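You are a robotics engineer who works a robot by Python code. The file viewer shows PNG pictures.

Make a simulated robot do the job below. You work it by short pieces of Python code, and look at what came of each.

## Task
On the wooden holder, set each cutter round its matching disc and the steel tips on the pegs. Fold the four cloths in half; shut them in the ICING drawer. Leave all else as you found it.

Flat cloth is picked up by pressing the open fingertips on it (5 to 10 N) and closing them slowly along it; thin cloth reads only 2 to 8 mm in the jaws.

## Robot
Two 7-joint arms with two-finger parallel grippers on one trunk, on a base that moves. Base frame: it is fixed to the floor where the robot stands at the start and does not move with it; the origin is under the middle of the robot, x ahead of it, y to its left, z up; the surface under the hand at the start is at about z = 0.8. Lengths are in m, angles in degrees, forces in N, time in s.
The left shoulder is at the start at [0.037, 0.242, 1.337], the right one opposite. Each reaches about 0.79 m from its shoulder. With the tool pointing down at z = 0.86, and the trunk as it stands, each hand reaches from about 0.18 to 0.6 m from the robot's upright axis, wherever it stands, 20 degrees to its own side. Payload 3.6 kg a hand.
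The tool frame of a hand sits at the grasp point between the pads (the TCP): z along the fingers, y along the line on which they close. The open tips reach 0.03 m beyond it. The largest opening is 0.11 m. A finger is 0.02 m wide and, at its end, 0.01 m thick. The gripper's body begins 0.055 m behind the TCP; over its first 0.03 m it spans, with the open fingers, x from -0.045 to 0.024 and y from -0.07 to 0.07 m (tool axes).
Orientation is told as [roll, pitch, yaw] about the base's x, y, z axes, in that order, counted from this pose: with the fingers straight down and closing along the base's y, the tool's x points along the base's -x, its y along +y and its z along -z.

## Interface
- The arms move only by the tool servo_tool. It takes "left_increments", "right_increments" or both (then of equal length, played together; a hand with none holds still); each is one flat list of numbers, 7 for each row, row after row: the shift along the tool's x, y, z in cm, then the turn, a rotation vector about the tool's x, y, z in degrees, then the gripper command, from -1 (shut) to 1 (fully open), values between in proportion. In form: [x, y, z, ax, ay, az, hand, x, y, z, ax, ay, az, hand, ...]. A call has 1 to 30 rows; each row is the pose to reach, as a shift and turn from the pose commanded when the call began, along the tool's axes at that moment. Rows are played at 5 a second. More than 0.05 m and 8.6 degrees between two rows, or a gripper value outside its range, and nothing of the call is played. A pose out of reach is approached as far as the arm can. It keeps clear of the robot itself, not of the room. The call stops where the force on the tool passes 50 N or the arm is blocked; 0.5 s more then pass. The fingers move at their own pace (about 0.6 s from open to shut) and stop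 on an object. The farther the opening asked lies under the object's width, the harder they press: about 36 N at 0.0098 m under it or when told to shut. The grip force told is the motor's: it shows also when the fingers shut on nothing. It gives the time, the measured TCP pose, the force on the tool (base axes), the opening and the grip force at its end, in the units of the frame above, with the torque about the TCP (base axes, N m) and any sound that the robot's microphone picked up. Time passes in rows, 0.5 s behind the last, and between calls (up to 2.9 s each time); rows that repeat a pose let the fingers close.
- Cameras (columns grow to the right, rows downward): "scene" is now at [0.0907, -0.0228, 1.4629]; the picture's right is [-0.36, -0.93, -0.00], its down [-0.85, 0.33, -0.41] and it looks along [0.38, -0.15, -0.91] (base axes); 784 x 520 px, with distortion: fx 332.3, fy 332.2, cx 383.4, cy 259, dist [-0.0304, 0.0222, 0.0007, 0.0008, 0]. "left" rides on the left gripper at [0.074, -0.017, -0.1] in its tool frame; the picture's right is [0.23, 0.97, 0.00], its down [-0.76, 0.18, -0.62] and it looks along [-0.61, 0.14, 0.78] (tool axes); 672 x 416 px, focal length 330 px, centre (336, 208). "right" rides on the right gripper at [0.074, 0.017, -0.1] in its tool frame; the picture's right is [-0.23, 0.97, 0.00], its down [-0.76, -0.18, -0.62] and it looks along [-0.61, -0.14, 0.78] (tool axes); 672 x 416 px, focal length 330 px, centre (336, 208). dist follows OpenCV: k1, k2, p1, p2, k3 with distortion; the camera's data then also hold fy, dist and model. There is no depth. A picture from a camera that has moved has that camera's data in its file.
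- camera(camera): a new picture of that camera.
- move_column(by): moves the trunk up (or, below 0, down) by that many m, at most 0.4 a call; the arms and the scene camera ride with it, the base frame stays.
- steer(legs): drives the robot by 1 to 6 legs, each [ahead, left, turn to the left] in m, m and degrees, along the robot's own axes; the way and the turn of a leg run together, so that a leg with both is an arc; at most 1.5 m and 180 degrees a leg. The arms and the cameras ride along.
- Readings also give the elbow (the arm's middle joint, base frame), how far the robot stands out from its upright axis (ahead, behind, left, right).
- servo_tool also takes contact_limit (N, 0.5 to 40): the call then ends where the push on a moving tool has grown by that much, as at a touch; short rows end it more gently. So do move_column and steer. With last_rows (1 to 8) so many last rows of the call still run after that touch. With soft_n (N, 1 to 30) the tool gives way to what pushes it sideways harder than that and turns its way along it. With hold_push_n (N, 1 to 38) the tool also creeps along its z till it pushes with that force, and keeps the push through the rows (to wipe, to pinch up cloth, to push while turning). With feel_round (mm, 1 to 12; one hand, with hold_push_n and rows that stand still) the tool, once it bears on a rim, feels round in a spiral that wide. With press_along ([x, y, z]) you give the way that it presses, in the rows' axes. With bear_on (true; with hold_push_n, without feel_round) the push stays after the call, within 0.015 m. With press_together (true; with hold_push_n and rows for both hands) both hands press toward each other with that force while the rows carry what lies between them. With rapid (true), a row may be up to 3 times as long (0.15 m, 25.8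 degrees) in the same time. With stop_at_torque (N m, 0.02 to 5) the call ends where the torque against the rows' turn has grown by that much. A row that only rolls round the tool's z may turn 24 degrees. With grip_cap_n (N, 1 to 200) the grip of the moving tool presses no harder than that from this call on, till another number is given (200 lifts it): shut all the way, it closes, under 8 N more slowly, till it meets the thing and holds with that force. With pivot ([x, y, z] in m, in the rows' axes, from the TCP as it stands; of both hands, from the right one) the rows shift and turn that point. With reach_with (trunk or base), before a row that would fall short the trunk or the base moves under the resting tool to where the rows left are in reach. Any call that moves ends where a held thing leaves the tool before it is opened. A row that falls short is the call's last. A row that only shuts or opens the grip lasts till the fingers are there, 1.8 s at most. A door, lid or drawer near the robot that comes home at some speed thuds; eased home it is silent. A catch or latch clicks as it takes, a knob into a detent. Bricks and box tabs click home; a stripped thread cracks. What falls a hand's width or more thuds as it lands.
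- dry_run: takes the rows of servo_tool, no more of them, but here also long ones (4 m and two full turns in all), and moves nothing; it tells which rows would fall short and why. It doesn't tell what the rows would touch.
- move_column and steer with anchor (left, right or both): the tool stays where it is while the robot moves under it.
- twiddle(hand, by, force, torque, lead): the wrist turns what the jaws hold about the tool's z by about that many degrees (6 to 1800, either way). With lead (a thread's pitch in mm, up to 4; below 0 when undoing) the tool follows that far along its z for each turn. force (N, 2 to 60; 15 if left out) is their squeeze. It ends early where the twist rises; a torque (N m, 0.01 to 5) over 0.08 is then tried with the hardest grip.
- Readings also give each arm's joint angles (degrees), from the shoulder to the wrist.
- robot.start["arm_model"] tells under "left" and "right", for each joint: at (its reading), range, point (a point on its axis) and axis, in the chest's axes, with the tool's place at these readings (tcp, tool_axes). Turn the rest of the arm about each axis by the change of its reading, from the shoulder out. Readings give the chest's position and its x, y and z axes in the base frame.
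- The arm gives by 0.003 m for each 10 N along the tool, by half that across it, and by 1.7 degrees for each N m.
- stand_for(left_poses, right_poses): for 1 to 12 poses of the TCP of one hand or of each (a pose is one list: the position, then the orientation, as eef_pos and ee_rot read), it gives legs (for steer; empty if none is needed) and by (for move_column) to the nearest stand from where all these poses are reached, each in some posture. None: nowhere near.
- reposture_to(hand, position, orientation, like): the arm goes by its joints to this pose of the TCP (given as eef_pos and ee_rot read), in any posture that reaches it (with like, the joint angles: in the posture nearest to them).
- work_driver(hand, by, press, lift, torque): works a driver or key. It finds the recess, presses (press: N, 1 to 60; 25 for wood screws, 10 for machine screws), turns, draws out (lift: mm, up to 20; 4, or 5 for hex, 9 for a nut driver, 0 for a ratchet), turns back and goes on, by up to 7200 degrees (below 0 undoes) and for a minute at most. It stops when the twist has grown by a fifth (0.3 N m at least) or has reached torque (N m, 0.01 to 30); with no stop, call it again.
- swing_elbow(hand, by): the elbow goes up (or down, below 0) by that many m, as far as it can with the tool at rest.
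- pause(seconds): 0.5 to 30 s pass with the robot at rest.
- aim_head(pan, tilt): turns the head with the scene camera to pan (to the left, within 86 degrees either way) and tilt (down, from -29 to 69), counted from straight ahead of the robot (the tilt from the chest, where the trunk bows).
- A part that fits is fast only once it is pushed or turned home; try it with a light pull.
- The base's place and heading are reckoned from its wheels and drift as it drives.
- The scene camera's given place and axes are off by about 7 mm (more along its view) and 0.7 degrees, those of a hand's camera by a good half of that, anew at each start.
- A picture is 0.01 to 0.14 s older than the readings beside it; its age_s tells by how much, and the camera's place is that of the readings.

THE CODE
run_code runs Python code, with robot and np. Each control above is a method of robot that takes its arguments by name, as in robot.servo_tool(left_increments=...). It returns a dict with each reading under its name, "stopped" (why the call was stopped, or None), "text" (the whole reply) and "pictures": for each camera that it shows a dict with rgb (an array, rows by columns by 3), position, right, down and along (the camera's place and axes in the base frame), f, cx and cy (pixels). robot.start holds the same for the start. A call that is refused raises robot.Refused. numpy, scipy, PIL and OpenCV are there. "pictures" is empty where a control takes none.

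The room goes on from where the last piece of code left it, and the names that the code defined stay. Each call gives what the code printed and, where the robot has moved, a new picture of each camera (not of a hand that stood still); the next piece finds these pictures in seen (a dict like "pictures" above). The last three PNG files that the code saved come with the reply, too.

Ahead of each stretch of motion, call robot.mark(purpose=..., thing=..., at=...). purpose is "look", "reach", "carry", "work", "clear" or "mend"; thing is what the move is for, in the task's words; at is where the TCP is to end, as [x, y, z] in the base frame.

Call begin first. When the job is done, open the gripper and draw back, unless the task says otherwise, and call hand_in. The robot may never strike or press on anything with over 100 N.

Request:
begin()

```text
The code runs in /workdir/runs/start0.
clock: 0.0
left_eef_pos: [0.4096, 0.019, 0.9364]
left_ee_rot: [-0.2, 0.0, -0.2]
left_force: [0.0, 0.0, 0.0]
left_torque: [0.0, 0.0, 0.0]
left_finger_gap: 0.11
left_gripper_force: 0.1
left_joint angles: [24.6, -9.5, -31.5, 84.9, 57.2, -138.9, 86.8]
left_elbow: [0.1739, 0.1749, 1.063]
right_eef_pos: [0.3657, -0.4403, 0.8589]
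right_ee_rot: [-0.3, 0.0, 0.5]
right_force: [0.0, 0.0, 0.0]
right_torque: [0.0, 0.0, 0.0]
right_finger_gap: 0.11
right_gripper_force: 0.0
right_joint angles: [46.0, 65.1, -82.4, 85.8, 88.0, -63.6, 42.4]
right_elbow: [0.148, -0.513, 1.225]
trunk travel left (down, up): [-0.451, 0.312]
robot x, y, heading: [-0.0018, 0.0034, 0.1]
stands out: [0.46, 0.27, 0.3, 0.57]
chest position: [0.017, -0.0005, 1.3379]
chest axes: [[0.9989, 0.0, -0.0465], [0.0, 1.0, 0.0002], [0.0465, -0.0002, 0.9989]]
head pan, tilt: [-20.9, 65.9]
at 0 s; pictures: scene, right, left
```

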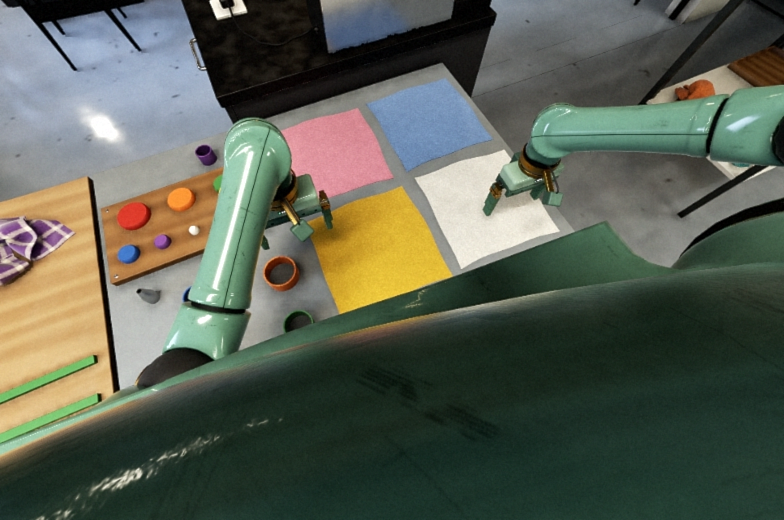

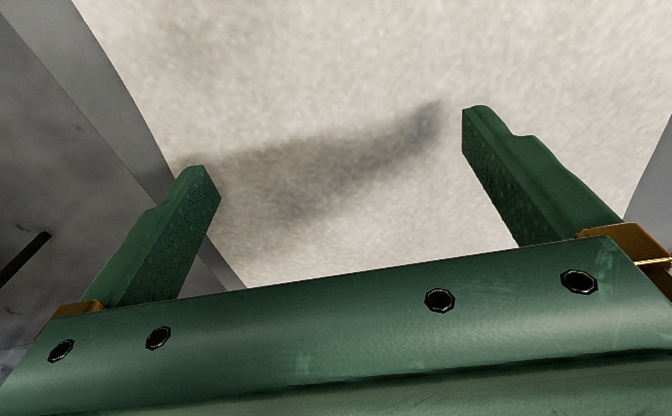

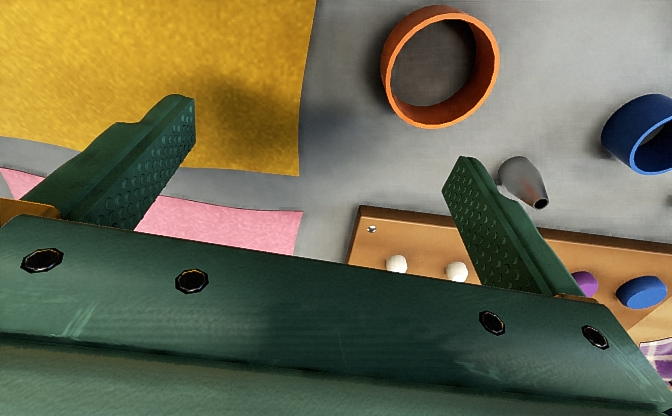

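```python
import json
print(robot.start.keys())
for k,v in robot.start.items():
    if k not in ('pictures',): print(k, v)
for k,p in robot.start['pictures'].items():
    print(k,{a:(b if a!='rgb' else b.shape) for a,b in p.items()})
print([a for a in dir(robot) if not a.startswith('_')])
from PIL import Image
im=Image.fromarray(robot.start['pictures']['scene']['rgb'])
im.resize((1568,1040),Image.LANCZOS).save('s.png')
```

```text
dict_keys(['stopped', 'text', 'clock', 'left_eef_pos', 'left_ee_rot', 'left_force', 'left_torque', 'left_finger_gap', 'left_gripper_force', 'left_joint angles', 'left_elbow', 'right_eef_pos', 'right_ee_rot', 'right_force', 'right_torque', 'right_finger_gap', 'right_gripper_force', 'right_joint angles', 'right_elbow', 'trunk travel left (down, up)', 'robot x, y, heading', 'stands out', 'chest position', 'chest axes', 'head pan, tilt', 'pictures', 'arm_model'])
stopped None
text clock: 0.0
left_eef_pos: [0.4096, 0.019, 0.9364]
left_ee_rot: [-0.2, 0.0, -0.2]
left_force: [0.0, 0.0, 0.0]
left_torque: [0.0, 0.0, 0.0]
left_finger_gap: 0.11
left_gripper_force: 0.1
left_joint angles: [24.6, -9.5, -31.5, 84.9, 57.2, -138.9, 86.8]
left_elbow: [0.1739, 0.1749, 1.063]
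right_eef_pos: [0.3657, -0.4403, 0.8589]
right_ee_rot: [-0.3, 0.0, 0.5]
right_force: [0.0, 0.0, 0.0]
right_torque: [0.0, 0.0, 0.0]
right_finger_gap: 0.11
right_gripper_force: 0.0
right_joint angles: [46.0, 65.1, -82.4, 85.8, 88.0, -63.6, 42.4]
right_elbow: [0.148, -0.513, 1.225]
trunk travel left (down, up): [-0.451, 0.312]
robot x, y, heading: [-0.0018, 0.0034, 0.1]
stands out: [0.46, 0.27, 0.3, 0.57]
chest position: [0.017, -0.0005, 1.3379]
chest axes: [[0.9989, 0.0, -0.0465], [0.0, 1.0, 0.0002], [0.0465, -0.0002, 0.9989]]
head pan, tilt: [-20.9, 65.9]
clock 0.0
left_eef_pos [0.4096, 0.019, 0.9364]
left_ee_rot [-0.2, 0.0, -0.2]
left_force [0.0, 0.0, 0.0]
left_torque [0.0, 0.0, 0.0]
left_finger_gap 0.11
left_gripper_force 0.1
left_joint angles [24.6, -9.5, -31.5, 84.9, 57.2, -138.9, 86.8]
left_elbow [0.1739, 0.1749, 1.063]
right_eef_pos [0.3657, -0.4403, 0.8589]
right_ee_rot [-0.3, 0.0, 0.5]
right_force [0.0, 0.0, 0.0]
right_torque [0.0, 0.0, 0.0]
right_finger_gap 0.11
right_gripper_force 0.0
right_joint angles [46.0, 65.1, -82.4, 85.8, 88.0, -63.6, 42.4]
right_elbow [0.148, -0.513, 1.225]
trunk travel left (down, up) [-0.451, 0.312]
robot x, y, heading [-0.0018, 0.0034, 0.1]
stands out [0.46, 0.27, 0.3, 0.57]
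chest position [0.017, -0.0005, 1.3379]
chest axes [[0.9989, 0.0, -0.0465], [0.0, 1.0, 0.0002], [0.0465, -0.0002, 0.9989]]
head pan, tilt [-20.9, 65.9]
arm_model {'left': {'at': [24.59, -9.45, -31.54, 84.95, 57.25, -138.87, 86.84], 'range': [[-66.0, 170.0], [-23.0, 147.0], [-147.0, 147.0], [2.0, 144.0], [-164.0, 164.0], [-164.0, 164.0], [-172.0, 172.0]], 'point': [[0.0195, 0.174, 0.0002], [0.0195, 0.242, 0.0002], [0.058, 0.2266, -0.0838], [0.1692, 0.1757, -0.267], [0.2504, 0.1235, -0.2617], [0.4017, 0.02, -0.1926], [0.4043, 0.0199, -0.2476]], 'axis': [[0.0, -1.0, 0.0002], [0.9092, 0.0001, 0.4164], [-0.4108, 0.1644, 0.8968], [-0.5339, -0.8407, -0.0904], [-0.7724, 0.5284, -0.3525], [-0.887, -0.0434, 0.4597], [-0.0464, 0.0031, 0.9989]], 'slides': [False, False, False, False, False, False, False], 'tcp': [0.4105, 0.0194, -0.3824], 'tool_axes': [[-0.9989, 0.0032, -0.0464], [0.0033, 1.0, -0.003], [0.0464, -0.0031, -0.9989]]}, 'right': {'at': [45.99, 65.11, -82.42, 85.78, 87.96, -63.65, 42.43], 'range': [[-66.0, 170.0], [-23.0, 147.0], [-147.0, 147.0], [2.0, 144.0], [-164.0, 164.0], [-164.0, 164.0], [-172.0, 172.0]], 'point': [[0.0195, -0.1734, 0.0003], [0.0195, -0.2414, 0.0003], [0.0478, -0.3263, -0.027], [0.1355, -0.5123, -0.1063], [0.2127, -0.5074, -0.1643], [0.3613, -0.439, -0.2719], [0.3639, -0.4393, -0.3269]], 'axis': [[0.0, -1.0, 0.0002], [-0.6945, -0.0002, -0.7195], [0.3028, -0.9072, -0.2921], [0.6023, -0.0554, 0.7964], [0.7589, 0.3492, -0.5497], [0.6125, -0.6366, -0.4687], [0.047, -0.005, -0.9989]], 'slides': [False, False, False, False, False, False, False], 'tcp': [0.3702, -0.44, -0.4617], 'tool_axes': [[-0.9989, -0.0086, -0.047], [-0.0083, 1.0, -0.0054], [0.047, -0.005, -0.9989]]}}
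scene {'position': array([ 0.0907, -0.0228,  1.4629]), 'right': array([-3.573e-01, -9.340e-01, -1.000e-04]), 'down': array([-0.853 ,  0.3263, -0.4074]), 'along': array([ 0.3805, -0.1455, -0.9133]), 'f': 332.3, 'cx': 383.4, 'cy': 259.0, 'fy': 332.2, 'dist': array([-0.0304,  0.0222,  0.0007,  0.0008,  0.    ]), 'model': 'radial', 'age_s': 0.03, 'rgb': (520, 784, 3)}
right {'position': array([ 0.2916, -0.4233,  0.9585]), 'right': array([ 0.2192,  0.9757, -0.0054]), 'down': array([ 0.7642, -0.1683,  0.6226]), 'along': array([ 0.6065, -0.1407, -0.7826]), 'f': 330.5, 'cx': 336.0, 'cy': 208.0, 'age_s': 0.03, 'rgb': (416, 672, 3)}
left {'position': array([0.3375, 0.002 , 1.0369]), 'right': array([-0.2236,  0.9747, -0.0026]), 'down': array([0.7638, 0.1768, 0.6207]), 'along': array([ 0.6054,  0.1369, -0.7841]), 'f': 330.5, 'cx': 336.0, 'cy': 208.0, 'age_s': 0.041, 'rgb': (416, 672, 3)}
['Refused', 'start']
at 0 s; pictures: s.png
```

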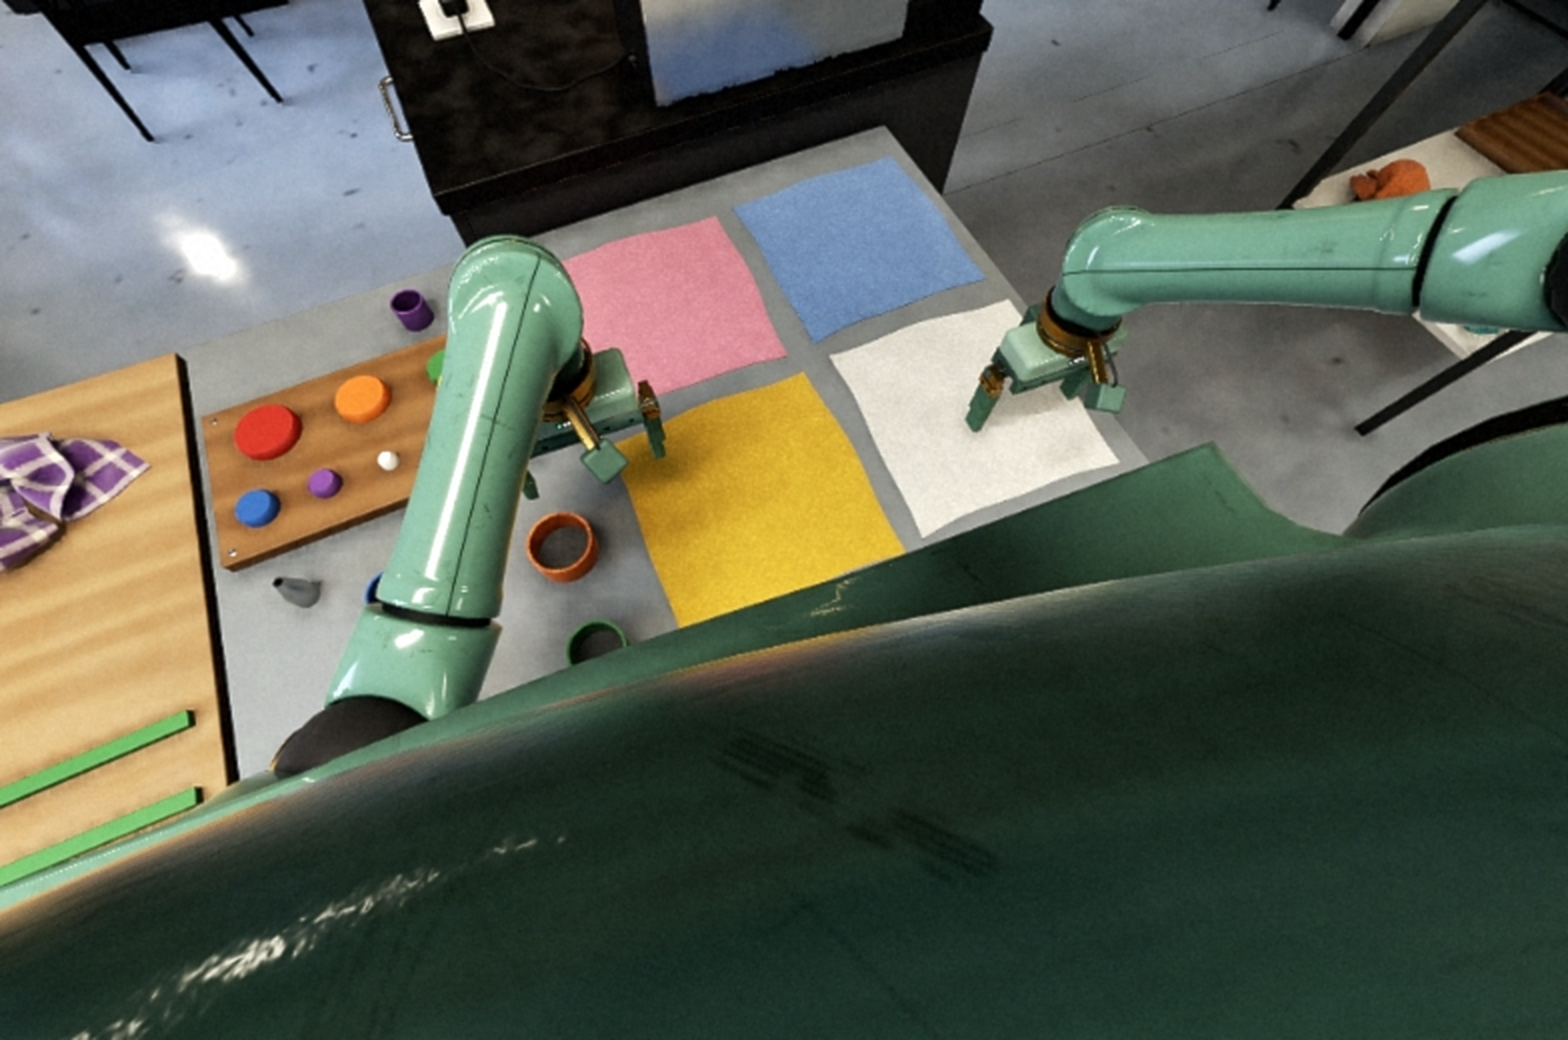

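```python
import cv2
def save(p,name,scale=2,crop=None):
    a=p['rgb'] if isinstance(p,dict) else p
    im=Image.fromarray(a)
    if crop: im=im.crop(crop)
    im=im.resize((int(im.width*scale),int(im.height*scale)),Image.LANCZOS); im.save(name)
P={}
P['s0']=robot.start['pictures']['scene'];P['l0']=robot.start['pictures']['left'];P['r0']=robot.start['pictures']['right']
robot.mark(purpose='look',thing='ICING drawer',at=[0.41,0.019,0.936])
r=robot.aim_head(pan=0,tilt=30)
print(r['text'])
r=robot.camera(camera='scene'); P['s1']=r['pictures']['scene']
save(P['s1'],'a.png')
```

```text
clock: 1.4
left_eef_pos: [0.4096, 0.019, 0.9364]
left_ee_rot: [-0.2, 0.0, -0.2]
left_force: [0.1, -0.1, 0.1]
left_torque: [0.01, 0.01, 0.0]
left_finger_gap: 0.11
left_gripper_force: 0.0
left_joint angles: [24.6, -9.5, -31.5, 84.9, 57.2, -138.9, 86.8]
left_elbow: [0.1739, 0.1749, 1.063]
right_eef_pos: [0.3657, -0.4403, 0.8589]
right_ee_rot: [-0.3, 0.0, 0.5]
right_force: [0.0, 0.0, 0.0]
right_torque: [0.0, 0.0, 0.0]
right_finger_gap: 0.11
right_gripper_force: 0.2
right_joint angles: [46.0, 65.1, -82.4, 85.8, 88.0, -63.6, 42.4]
right_elbow: [0.148, -0.513, 1.225]
trunk travel left (down, up): [-0.451, 0.312]
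robot x, y, heading: [-0.0018, 0.0034, 0.1]
stands out: [0.46, 0.27, 0.3, 0.57]
chest position: [0.017, -0.0005, 1.3379]
chest axes: [[0.9989, 0.0, -0.0465], [0.0, 1.0, 0.0002], [0.0465, -0.0002, 0.9989]]
head pan, tilt: [0.0, 30.1]
at 1 s; pictures: scene, a.png
```

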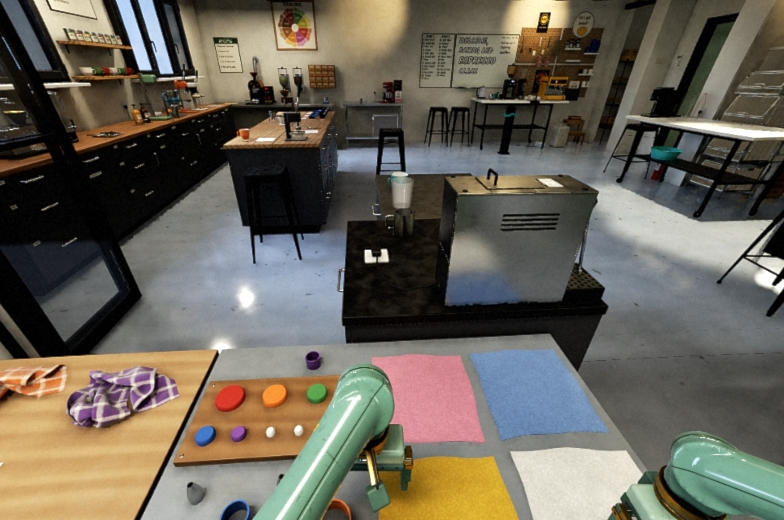

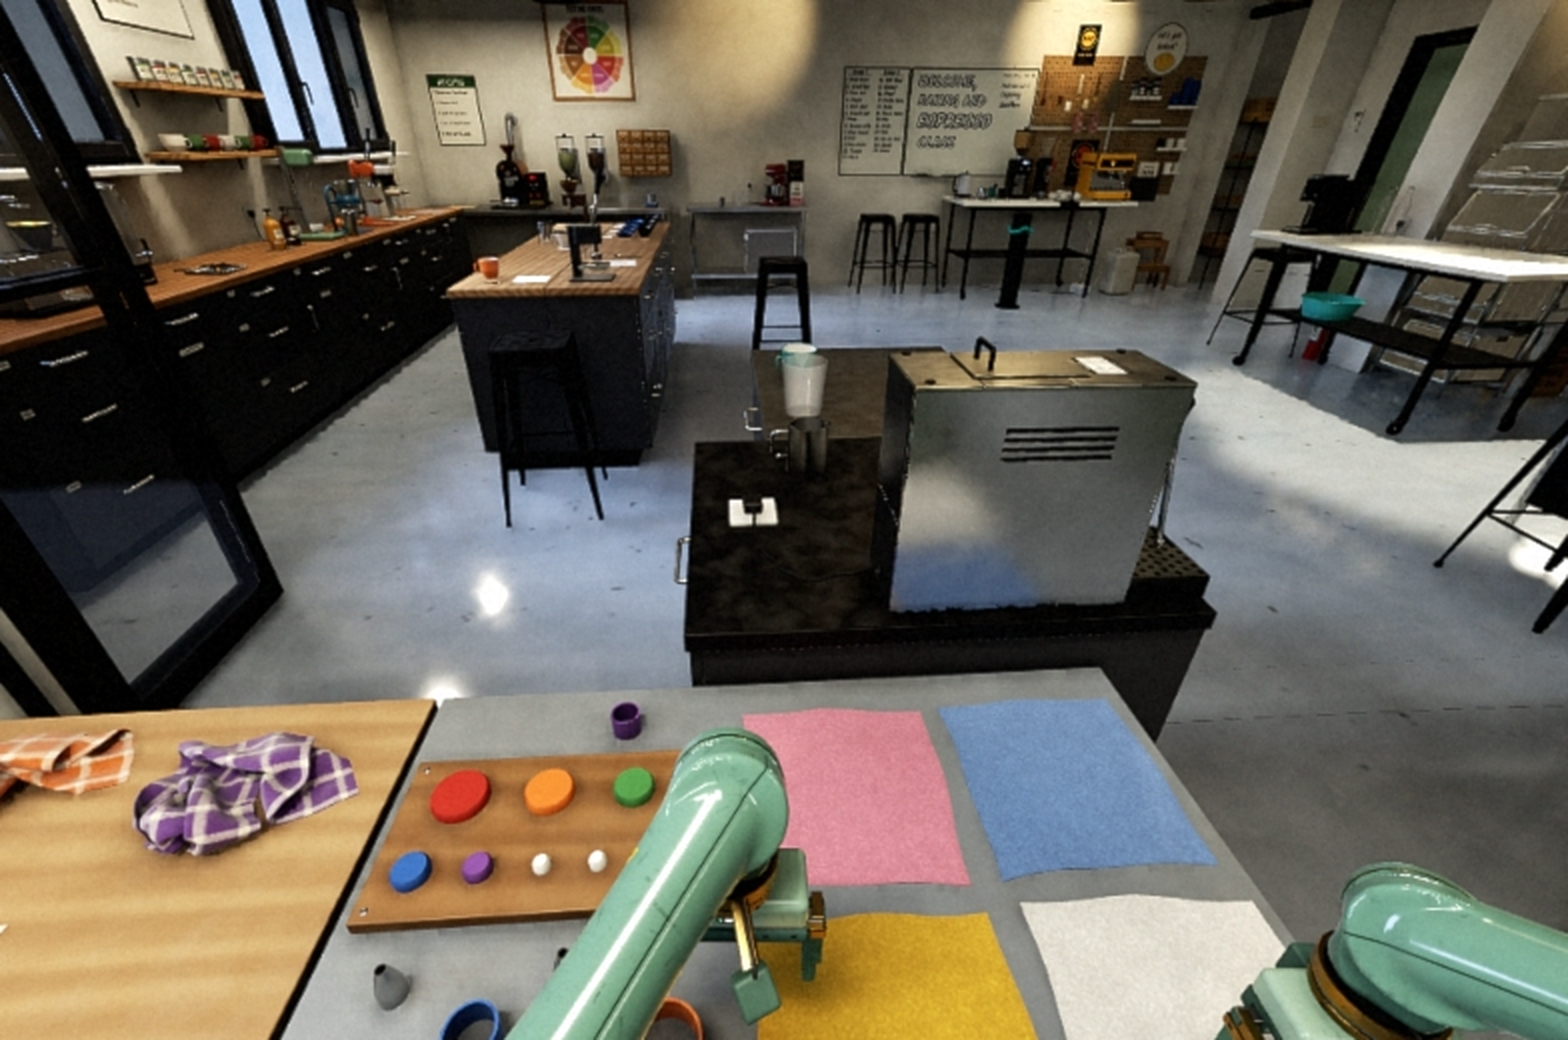

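```python
r=robot.aim_head(pan=60,tilt=45)
r=robot.camera(camera='scene'); P['s2']=r['pictures']['scene']
save(P['s2'],'a.png')
```

```text
at 3 s; pictures: scene, a.png
```

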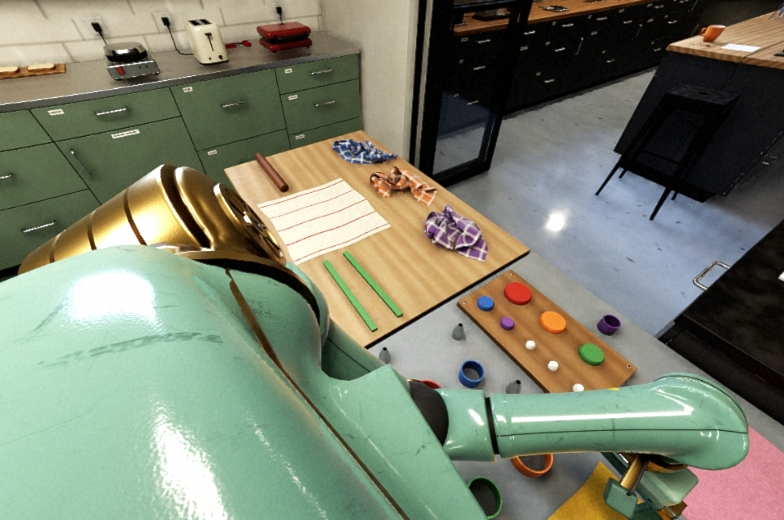

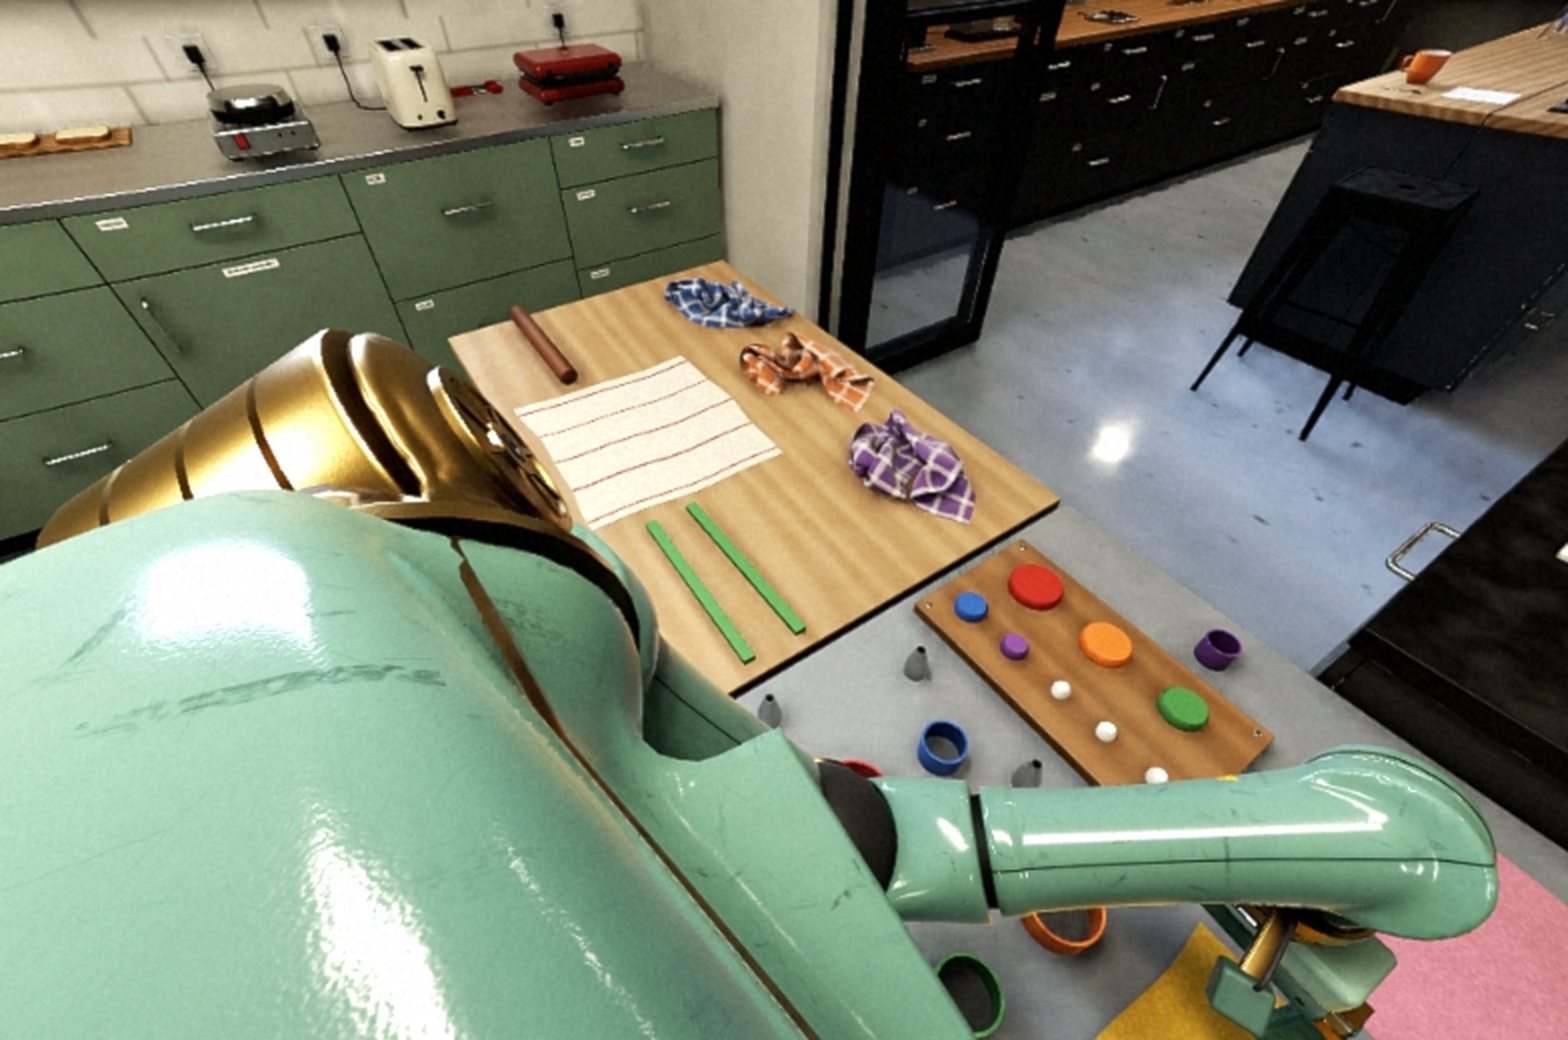

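```python
r=robot.aim_head(pan=85,tilt=20)
r=robot.camera(camera='scene'); P['s3']=r['pictures']['scene']
save(P['s3'],'a.png')
save(P['s2'],'b.png',scale=4,crop=(0,40,392,200))
```

```text
at 4 s; pictures: scene, a.png, b.png
```

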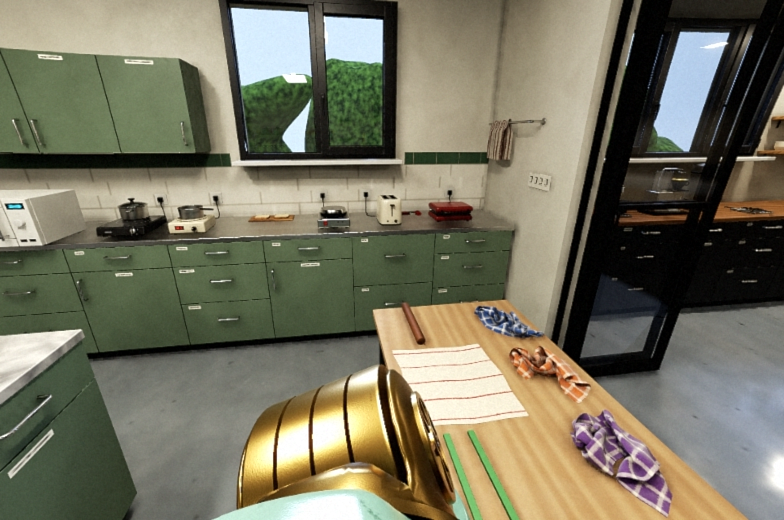

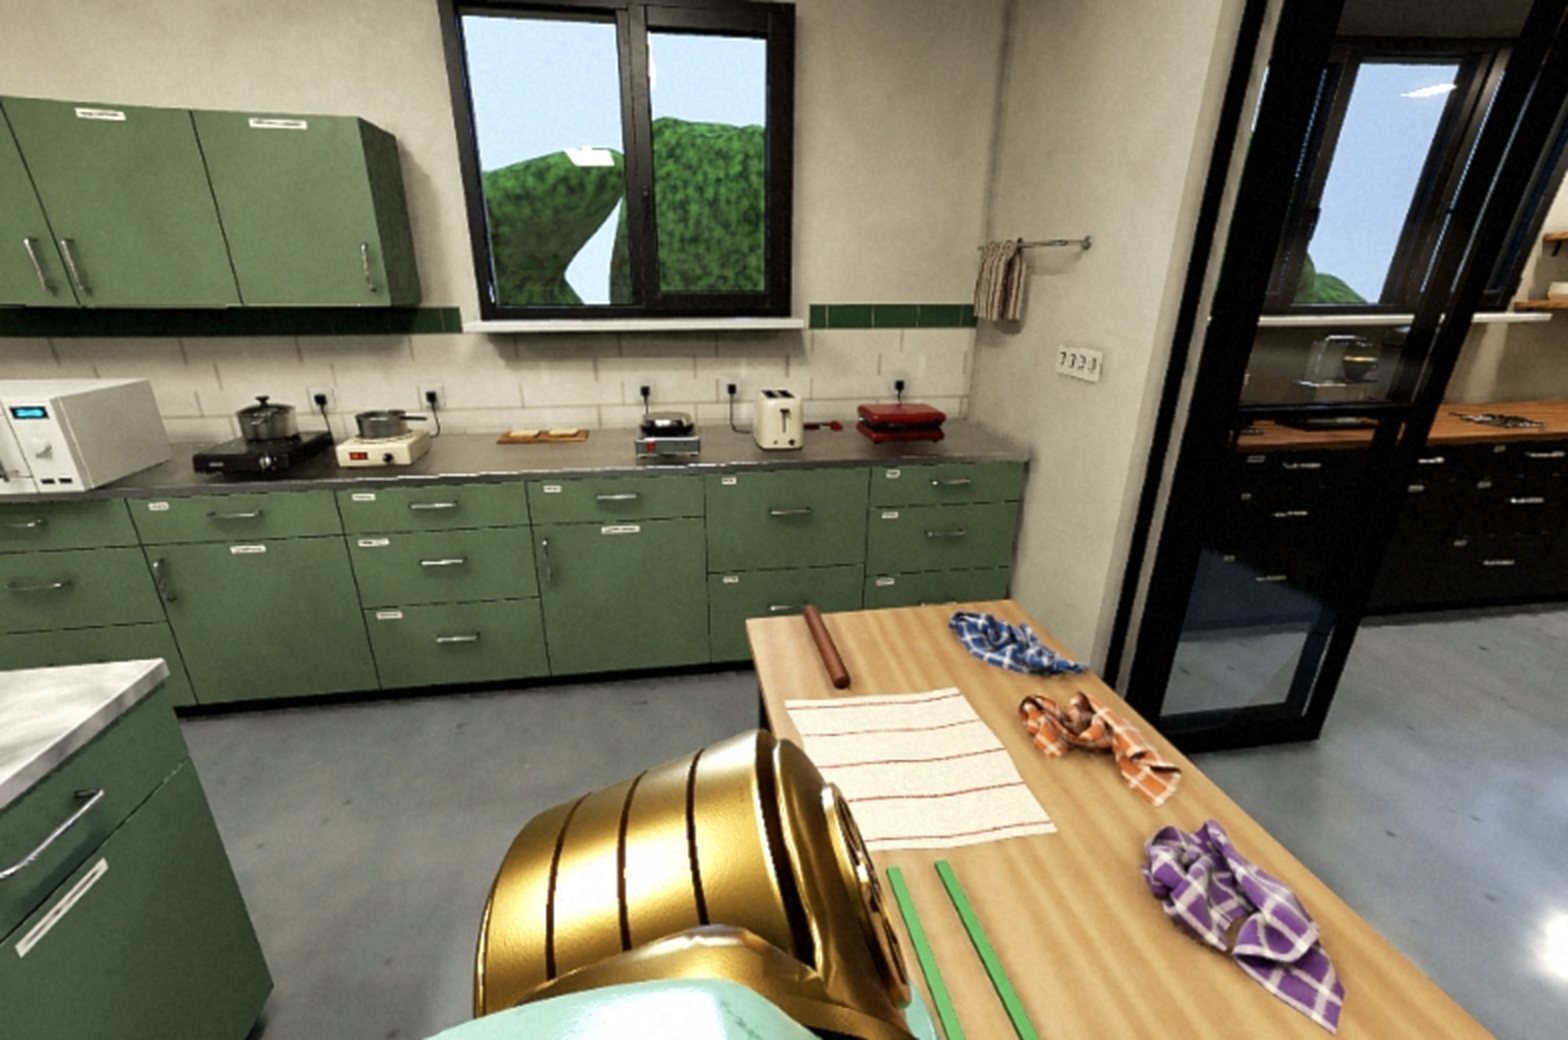

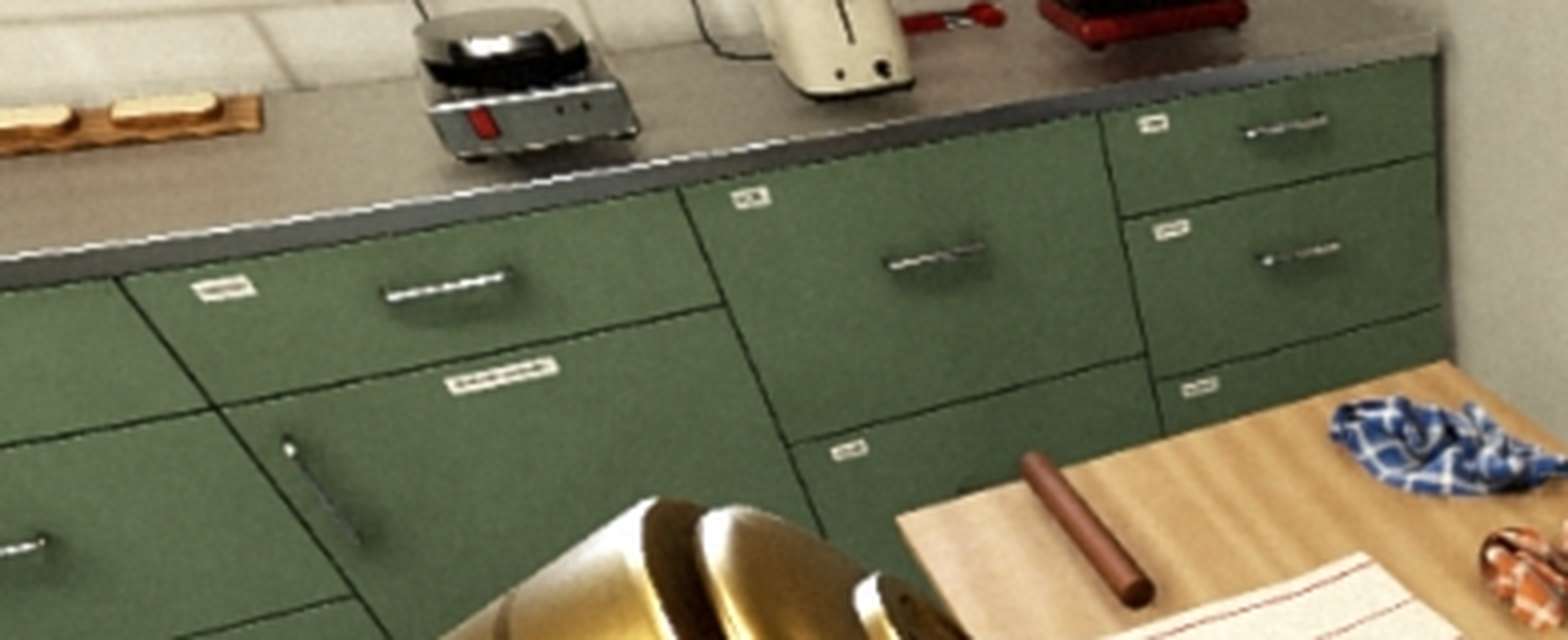

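```python
r=robot.aim_head(pan=-85,tilt=25)
r=robot.camera(camera='scene'); P['s4']=r['pictures']['scene']
save(P['s4'],'a.png')
```

```text
at 7 s; pictures: scene, a.png
```

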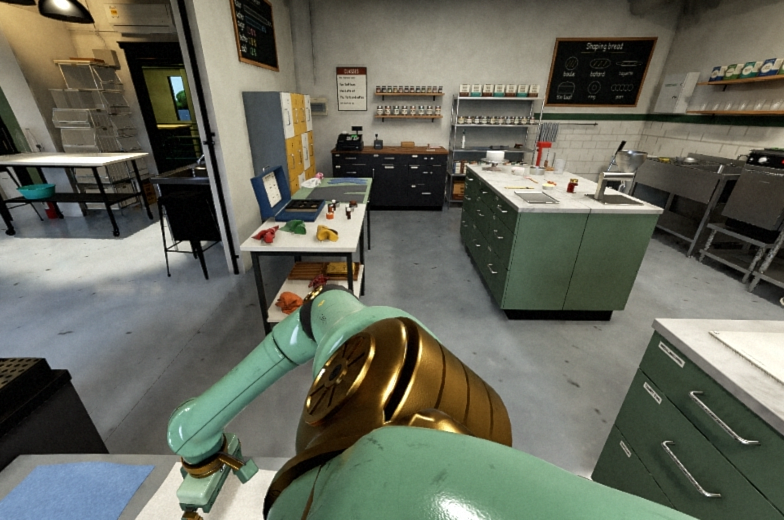

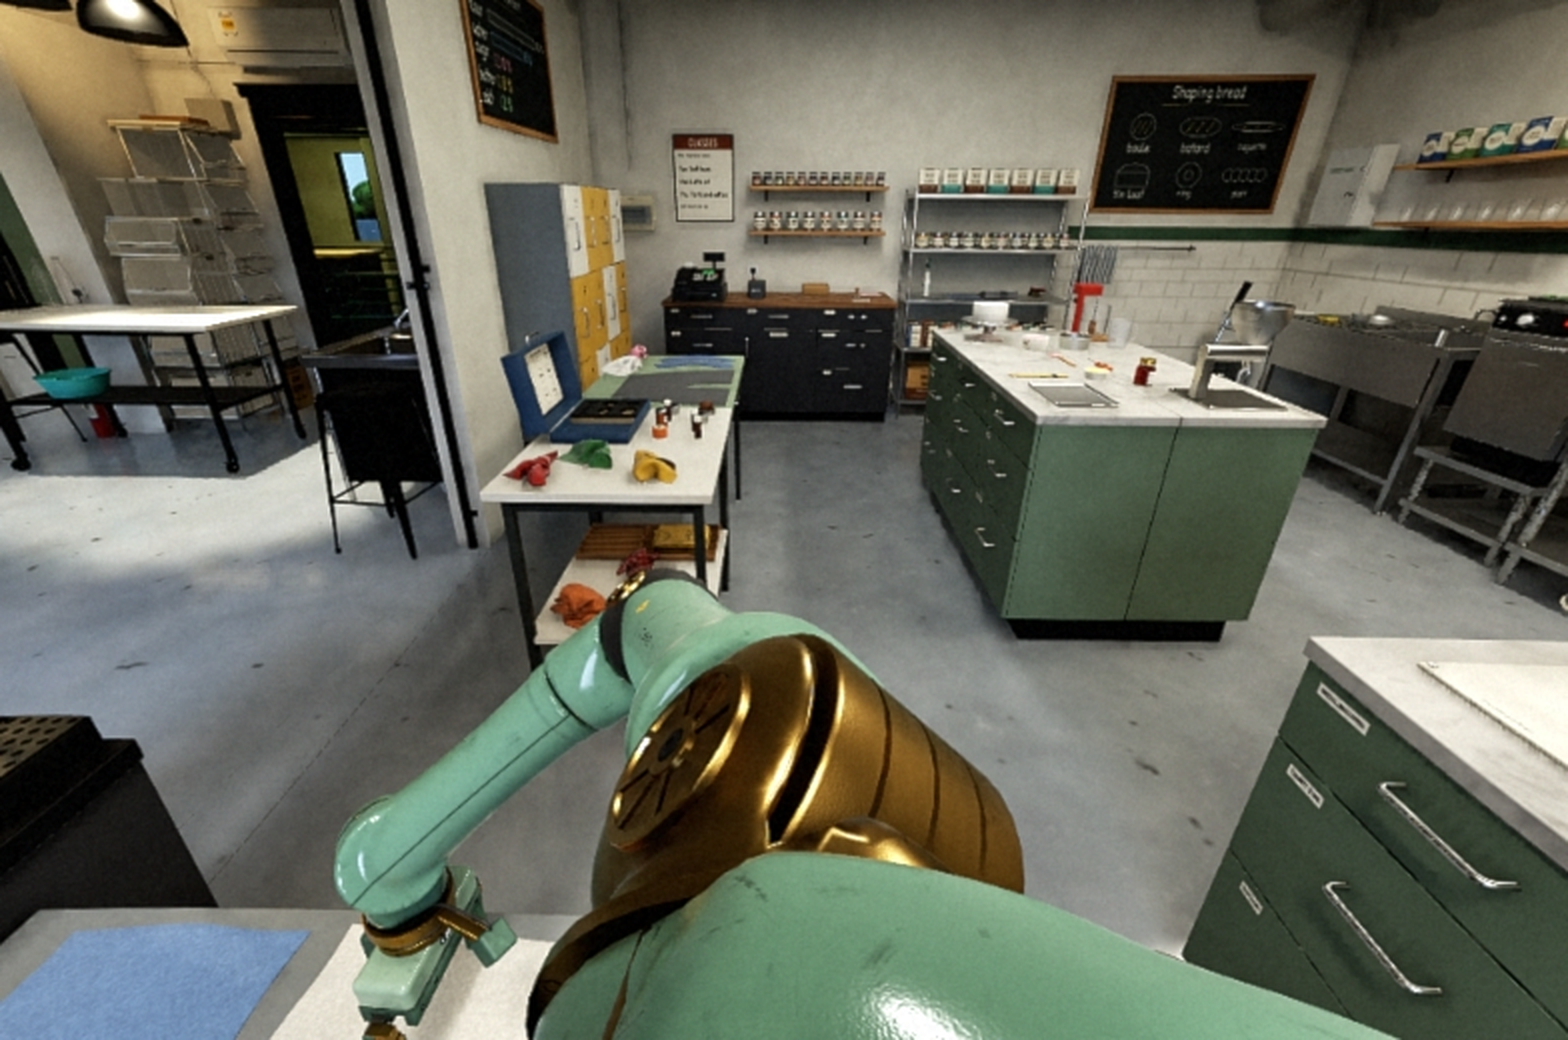

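```python
save(P['s4'],'a.png',scale=8,crop=(600,320,740,480))
save(P['s3'],'b.png',scale=8,crop=(0,380,120,500))
def ray(p,u,v):
    x=(u-p['cx'])/p['f']; y=(v-p['cy'])/p.get('fy',p['f'])
    if 'dist' in p:
        K=np.array([[p['f'],0,p['cx']],[0,p['fy'],p['cy']],[0,0,1]])
        x,y=cv2.undistortPoints(np.array([[[u,v]]],float),K,np.array(p['dist']))[0,0]
    d=x*np.array(p['right'])+y*np.array(p['down'])+np.array(p['along'])
    return np.array(p['position']),d/np.linalg.norm(d)
def onz(p,u,v,z):
    o,d=ray(p,u,v); return o+d*(z-o[2])/d[2]
def proj(p,X):
    X=np.atleast_2d(np.array(X,float))-np.array(p['position'])
    c=np.stack([X@p['right'],X@p['down'],X@p['along']],1)
    x=c[:,0]/c[:,2];y=c[:,1]/c[:,2]
    if 'dist' in p:
        k1,k2,p1,p2,k3=p['dist']; r2=x*x+y*y; f=1+k1*r2+k2*r2*r2+k3*r2**3
        x,y=x*f+2*p1*x*y+p2*(r2+2*x*x), y*f+p1*(r2+2*y*y)+2*p2*x*y
    return np.stack([p['cx']+p['f']*x,p['cy']+p.get('fy',p['f'])*y],1)
np.set_printoptions(precision=4,suppress=True)
print(onz(P['s4'],655,319,0.9),onz(P['s4'],783,440,0.9),onz(P['s4'],592,480,0.1))
print(onz(P['s3'],81,330,0.9),onz(P['s3'],0,392,0.9),onz(P['s3'],136,493,0.1))
print(onz(P['s3'],100,357,0.0),onz(P['s3'],370,336,0.0))
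for k in P: print(k,P[k]['position'])
```

```text
[-0.7565 -1.0541  0.9   ] [-0.7299 -0.6355  0.9   ] [-0.7565 -1.0346  0.1   ]
[-0.9353  1.1945  0.9   ] [-0.9097  0.895   0.9   ] [-0.9352  1.179   0.1   ]
[-1.8957  2.3413  0.    ] [0.1366 2.4501 0.    ]
s0 [ 0.0907 -0.0228  1.4629]
l0 [0.3375 0.002  1.0369]
r0 [ 0.2916 -0.4233  0.9585]
s1 [ 0.1295 -0.0004  1.5148]
s2 [0.0755 0.075  1.4906]
s3 [0.0408 0.1001 1.5322]
s4 [ 0.0406 -0.0995  1.5236]
at 7 s; pictures: a.png, b.png
```

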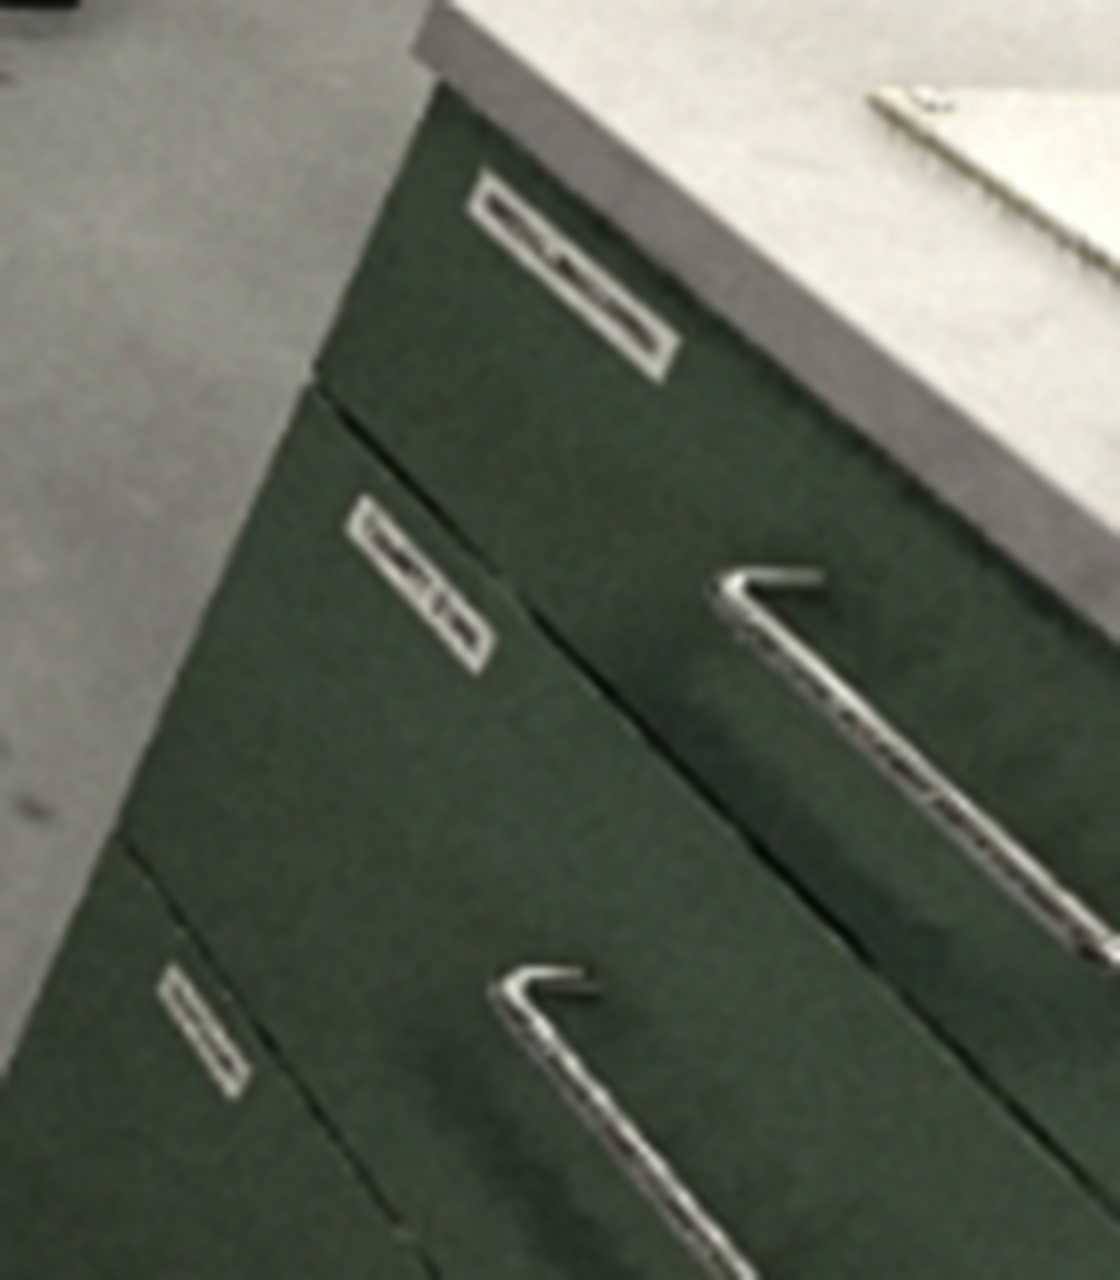

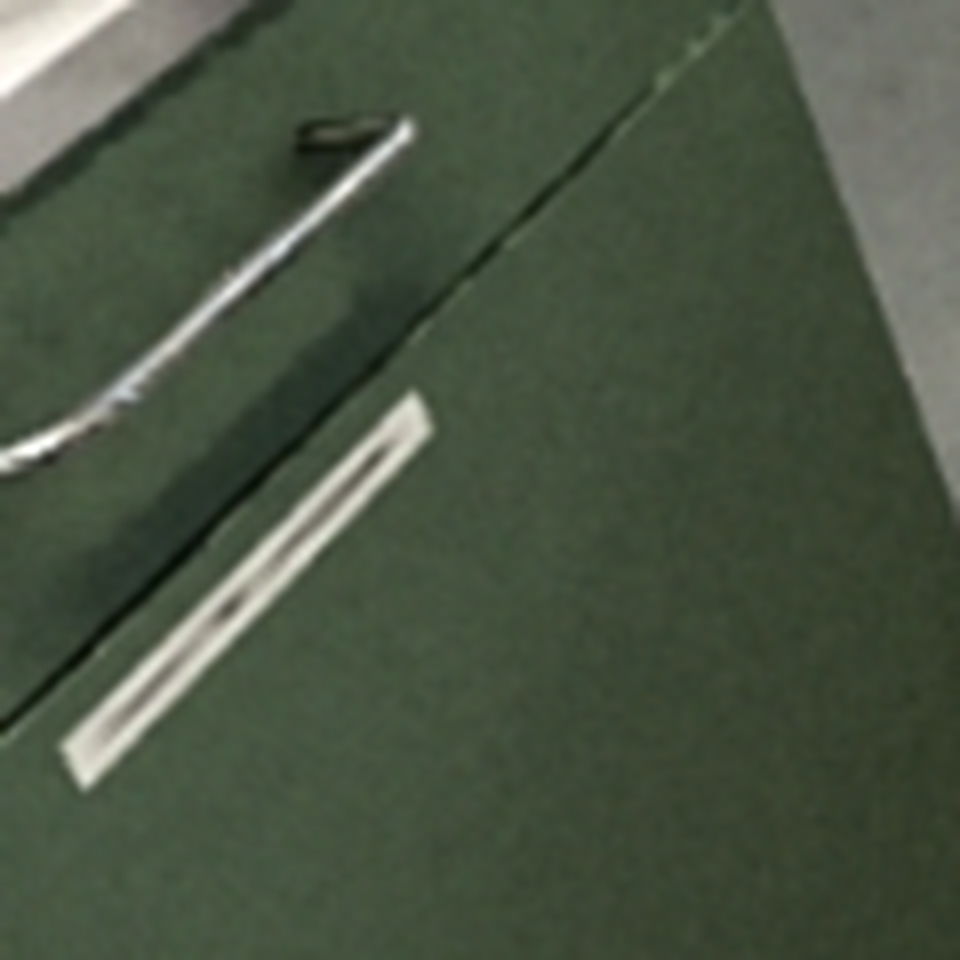

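```python
robot.mark(purpose='look',thing='wooden holder, cutters and tips',at=[0.41,0.019,0.936])
r=robot.aim_head(pan=25,tilt=58)
r=robot.camera(camera='scene'); P['s5']=r['pictures']['scene']
save(P['s5'],'a.png')
save(P['l0'],'b.png',scale=2.3)
save(P['s2'],'c.png',scale=5,crop=(360,250,660,520))
```

```text
at 10 s; pictures: scene, a.png, b.png, c.png
```

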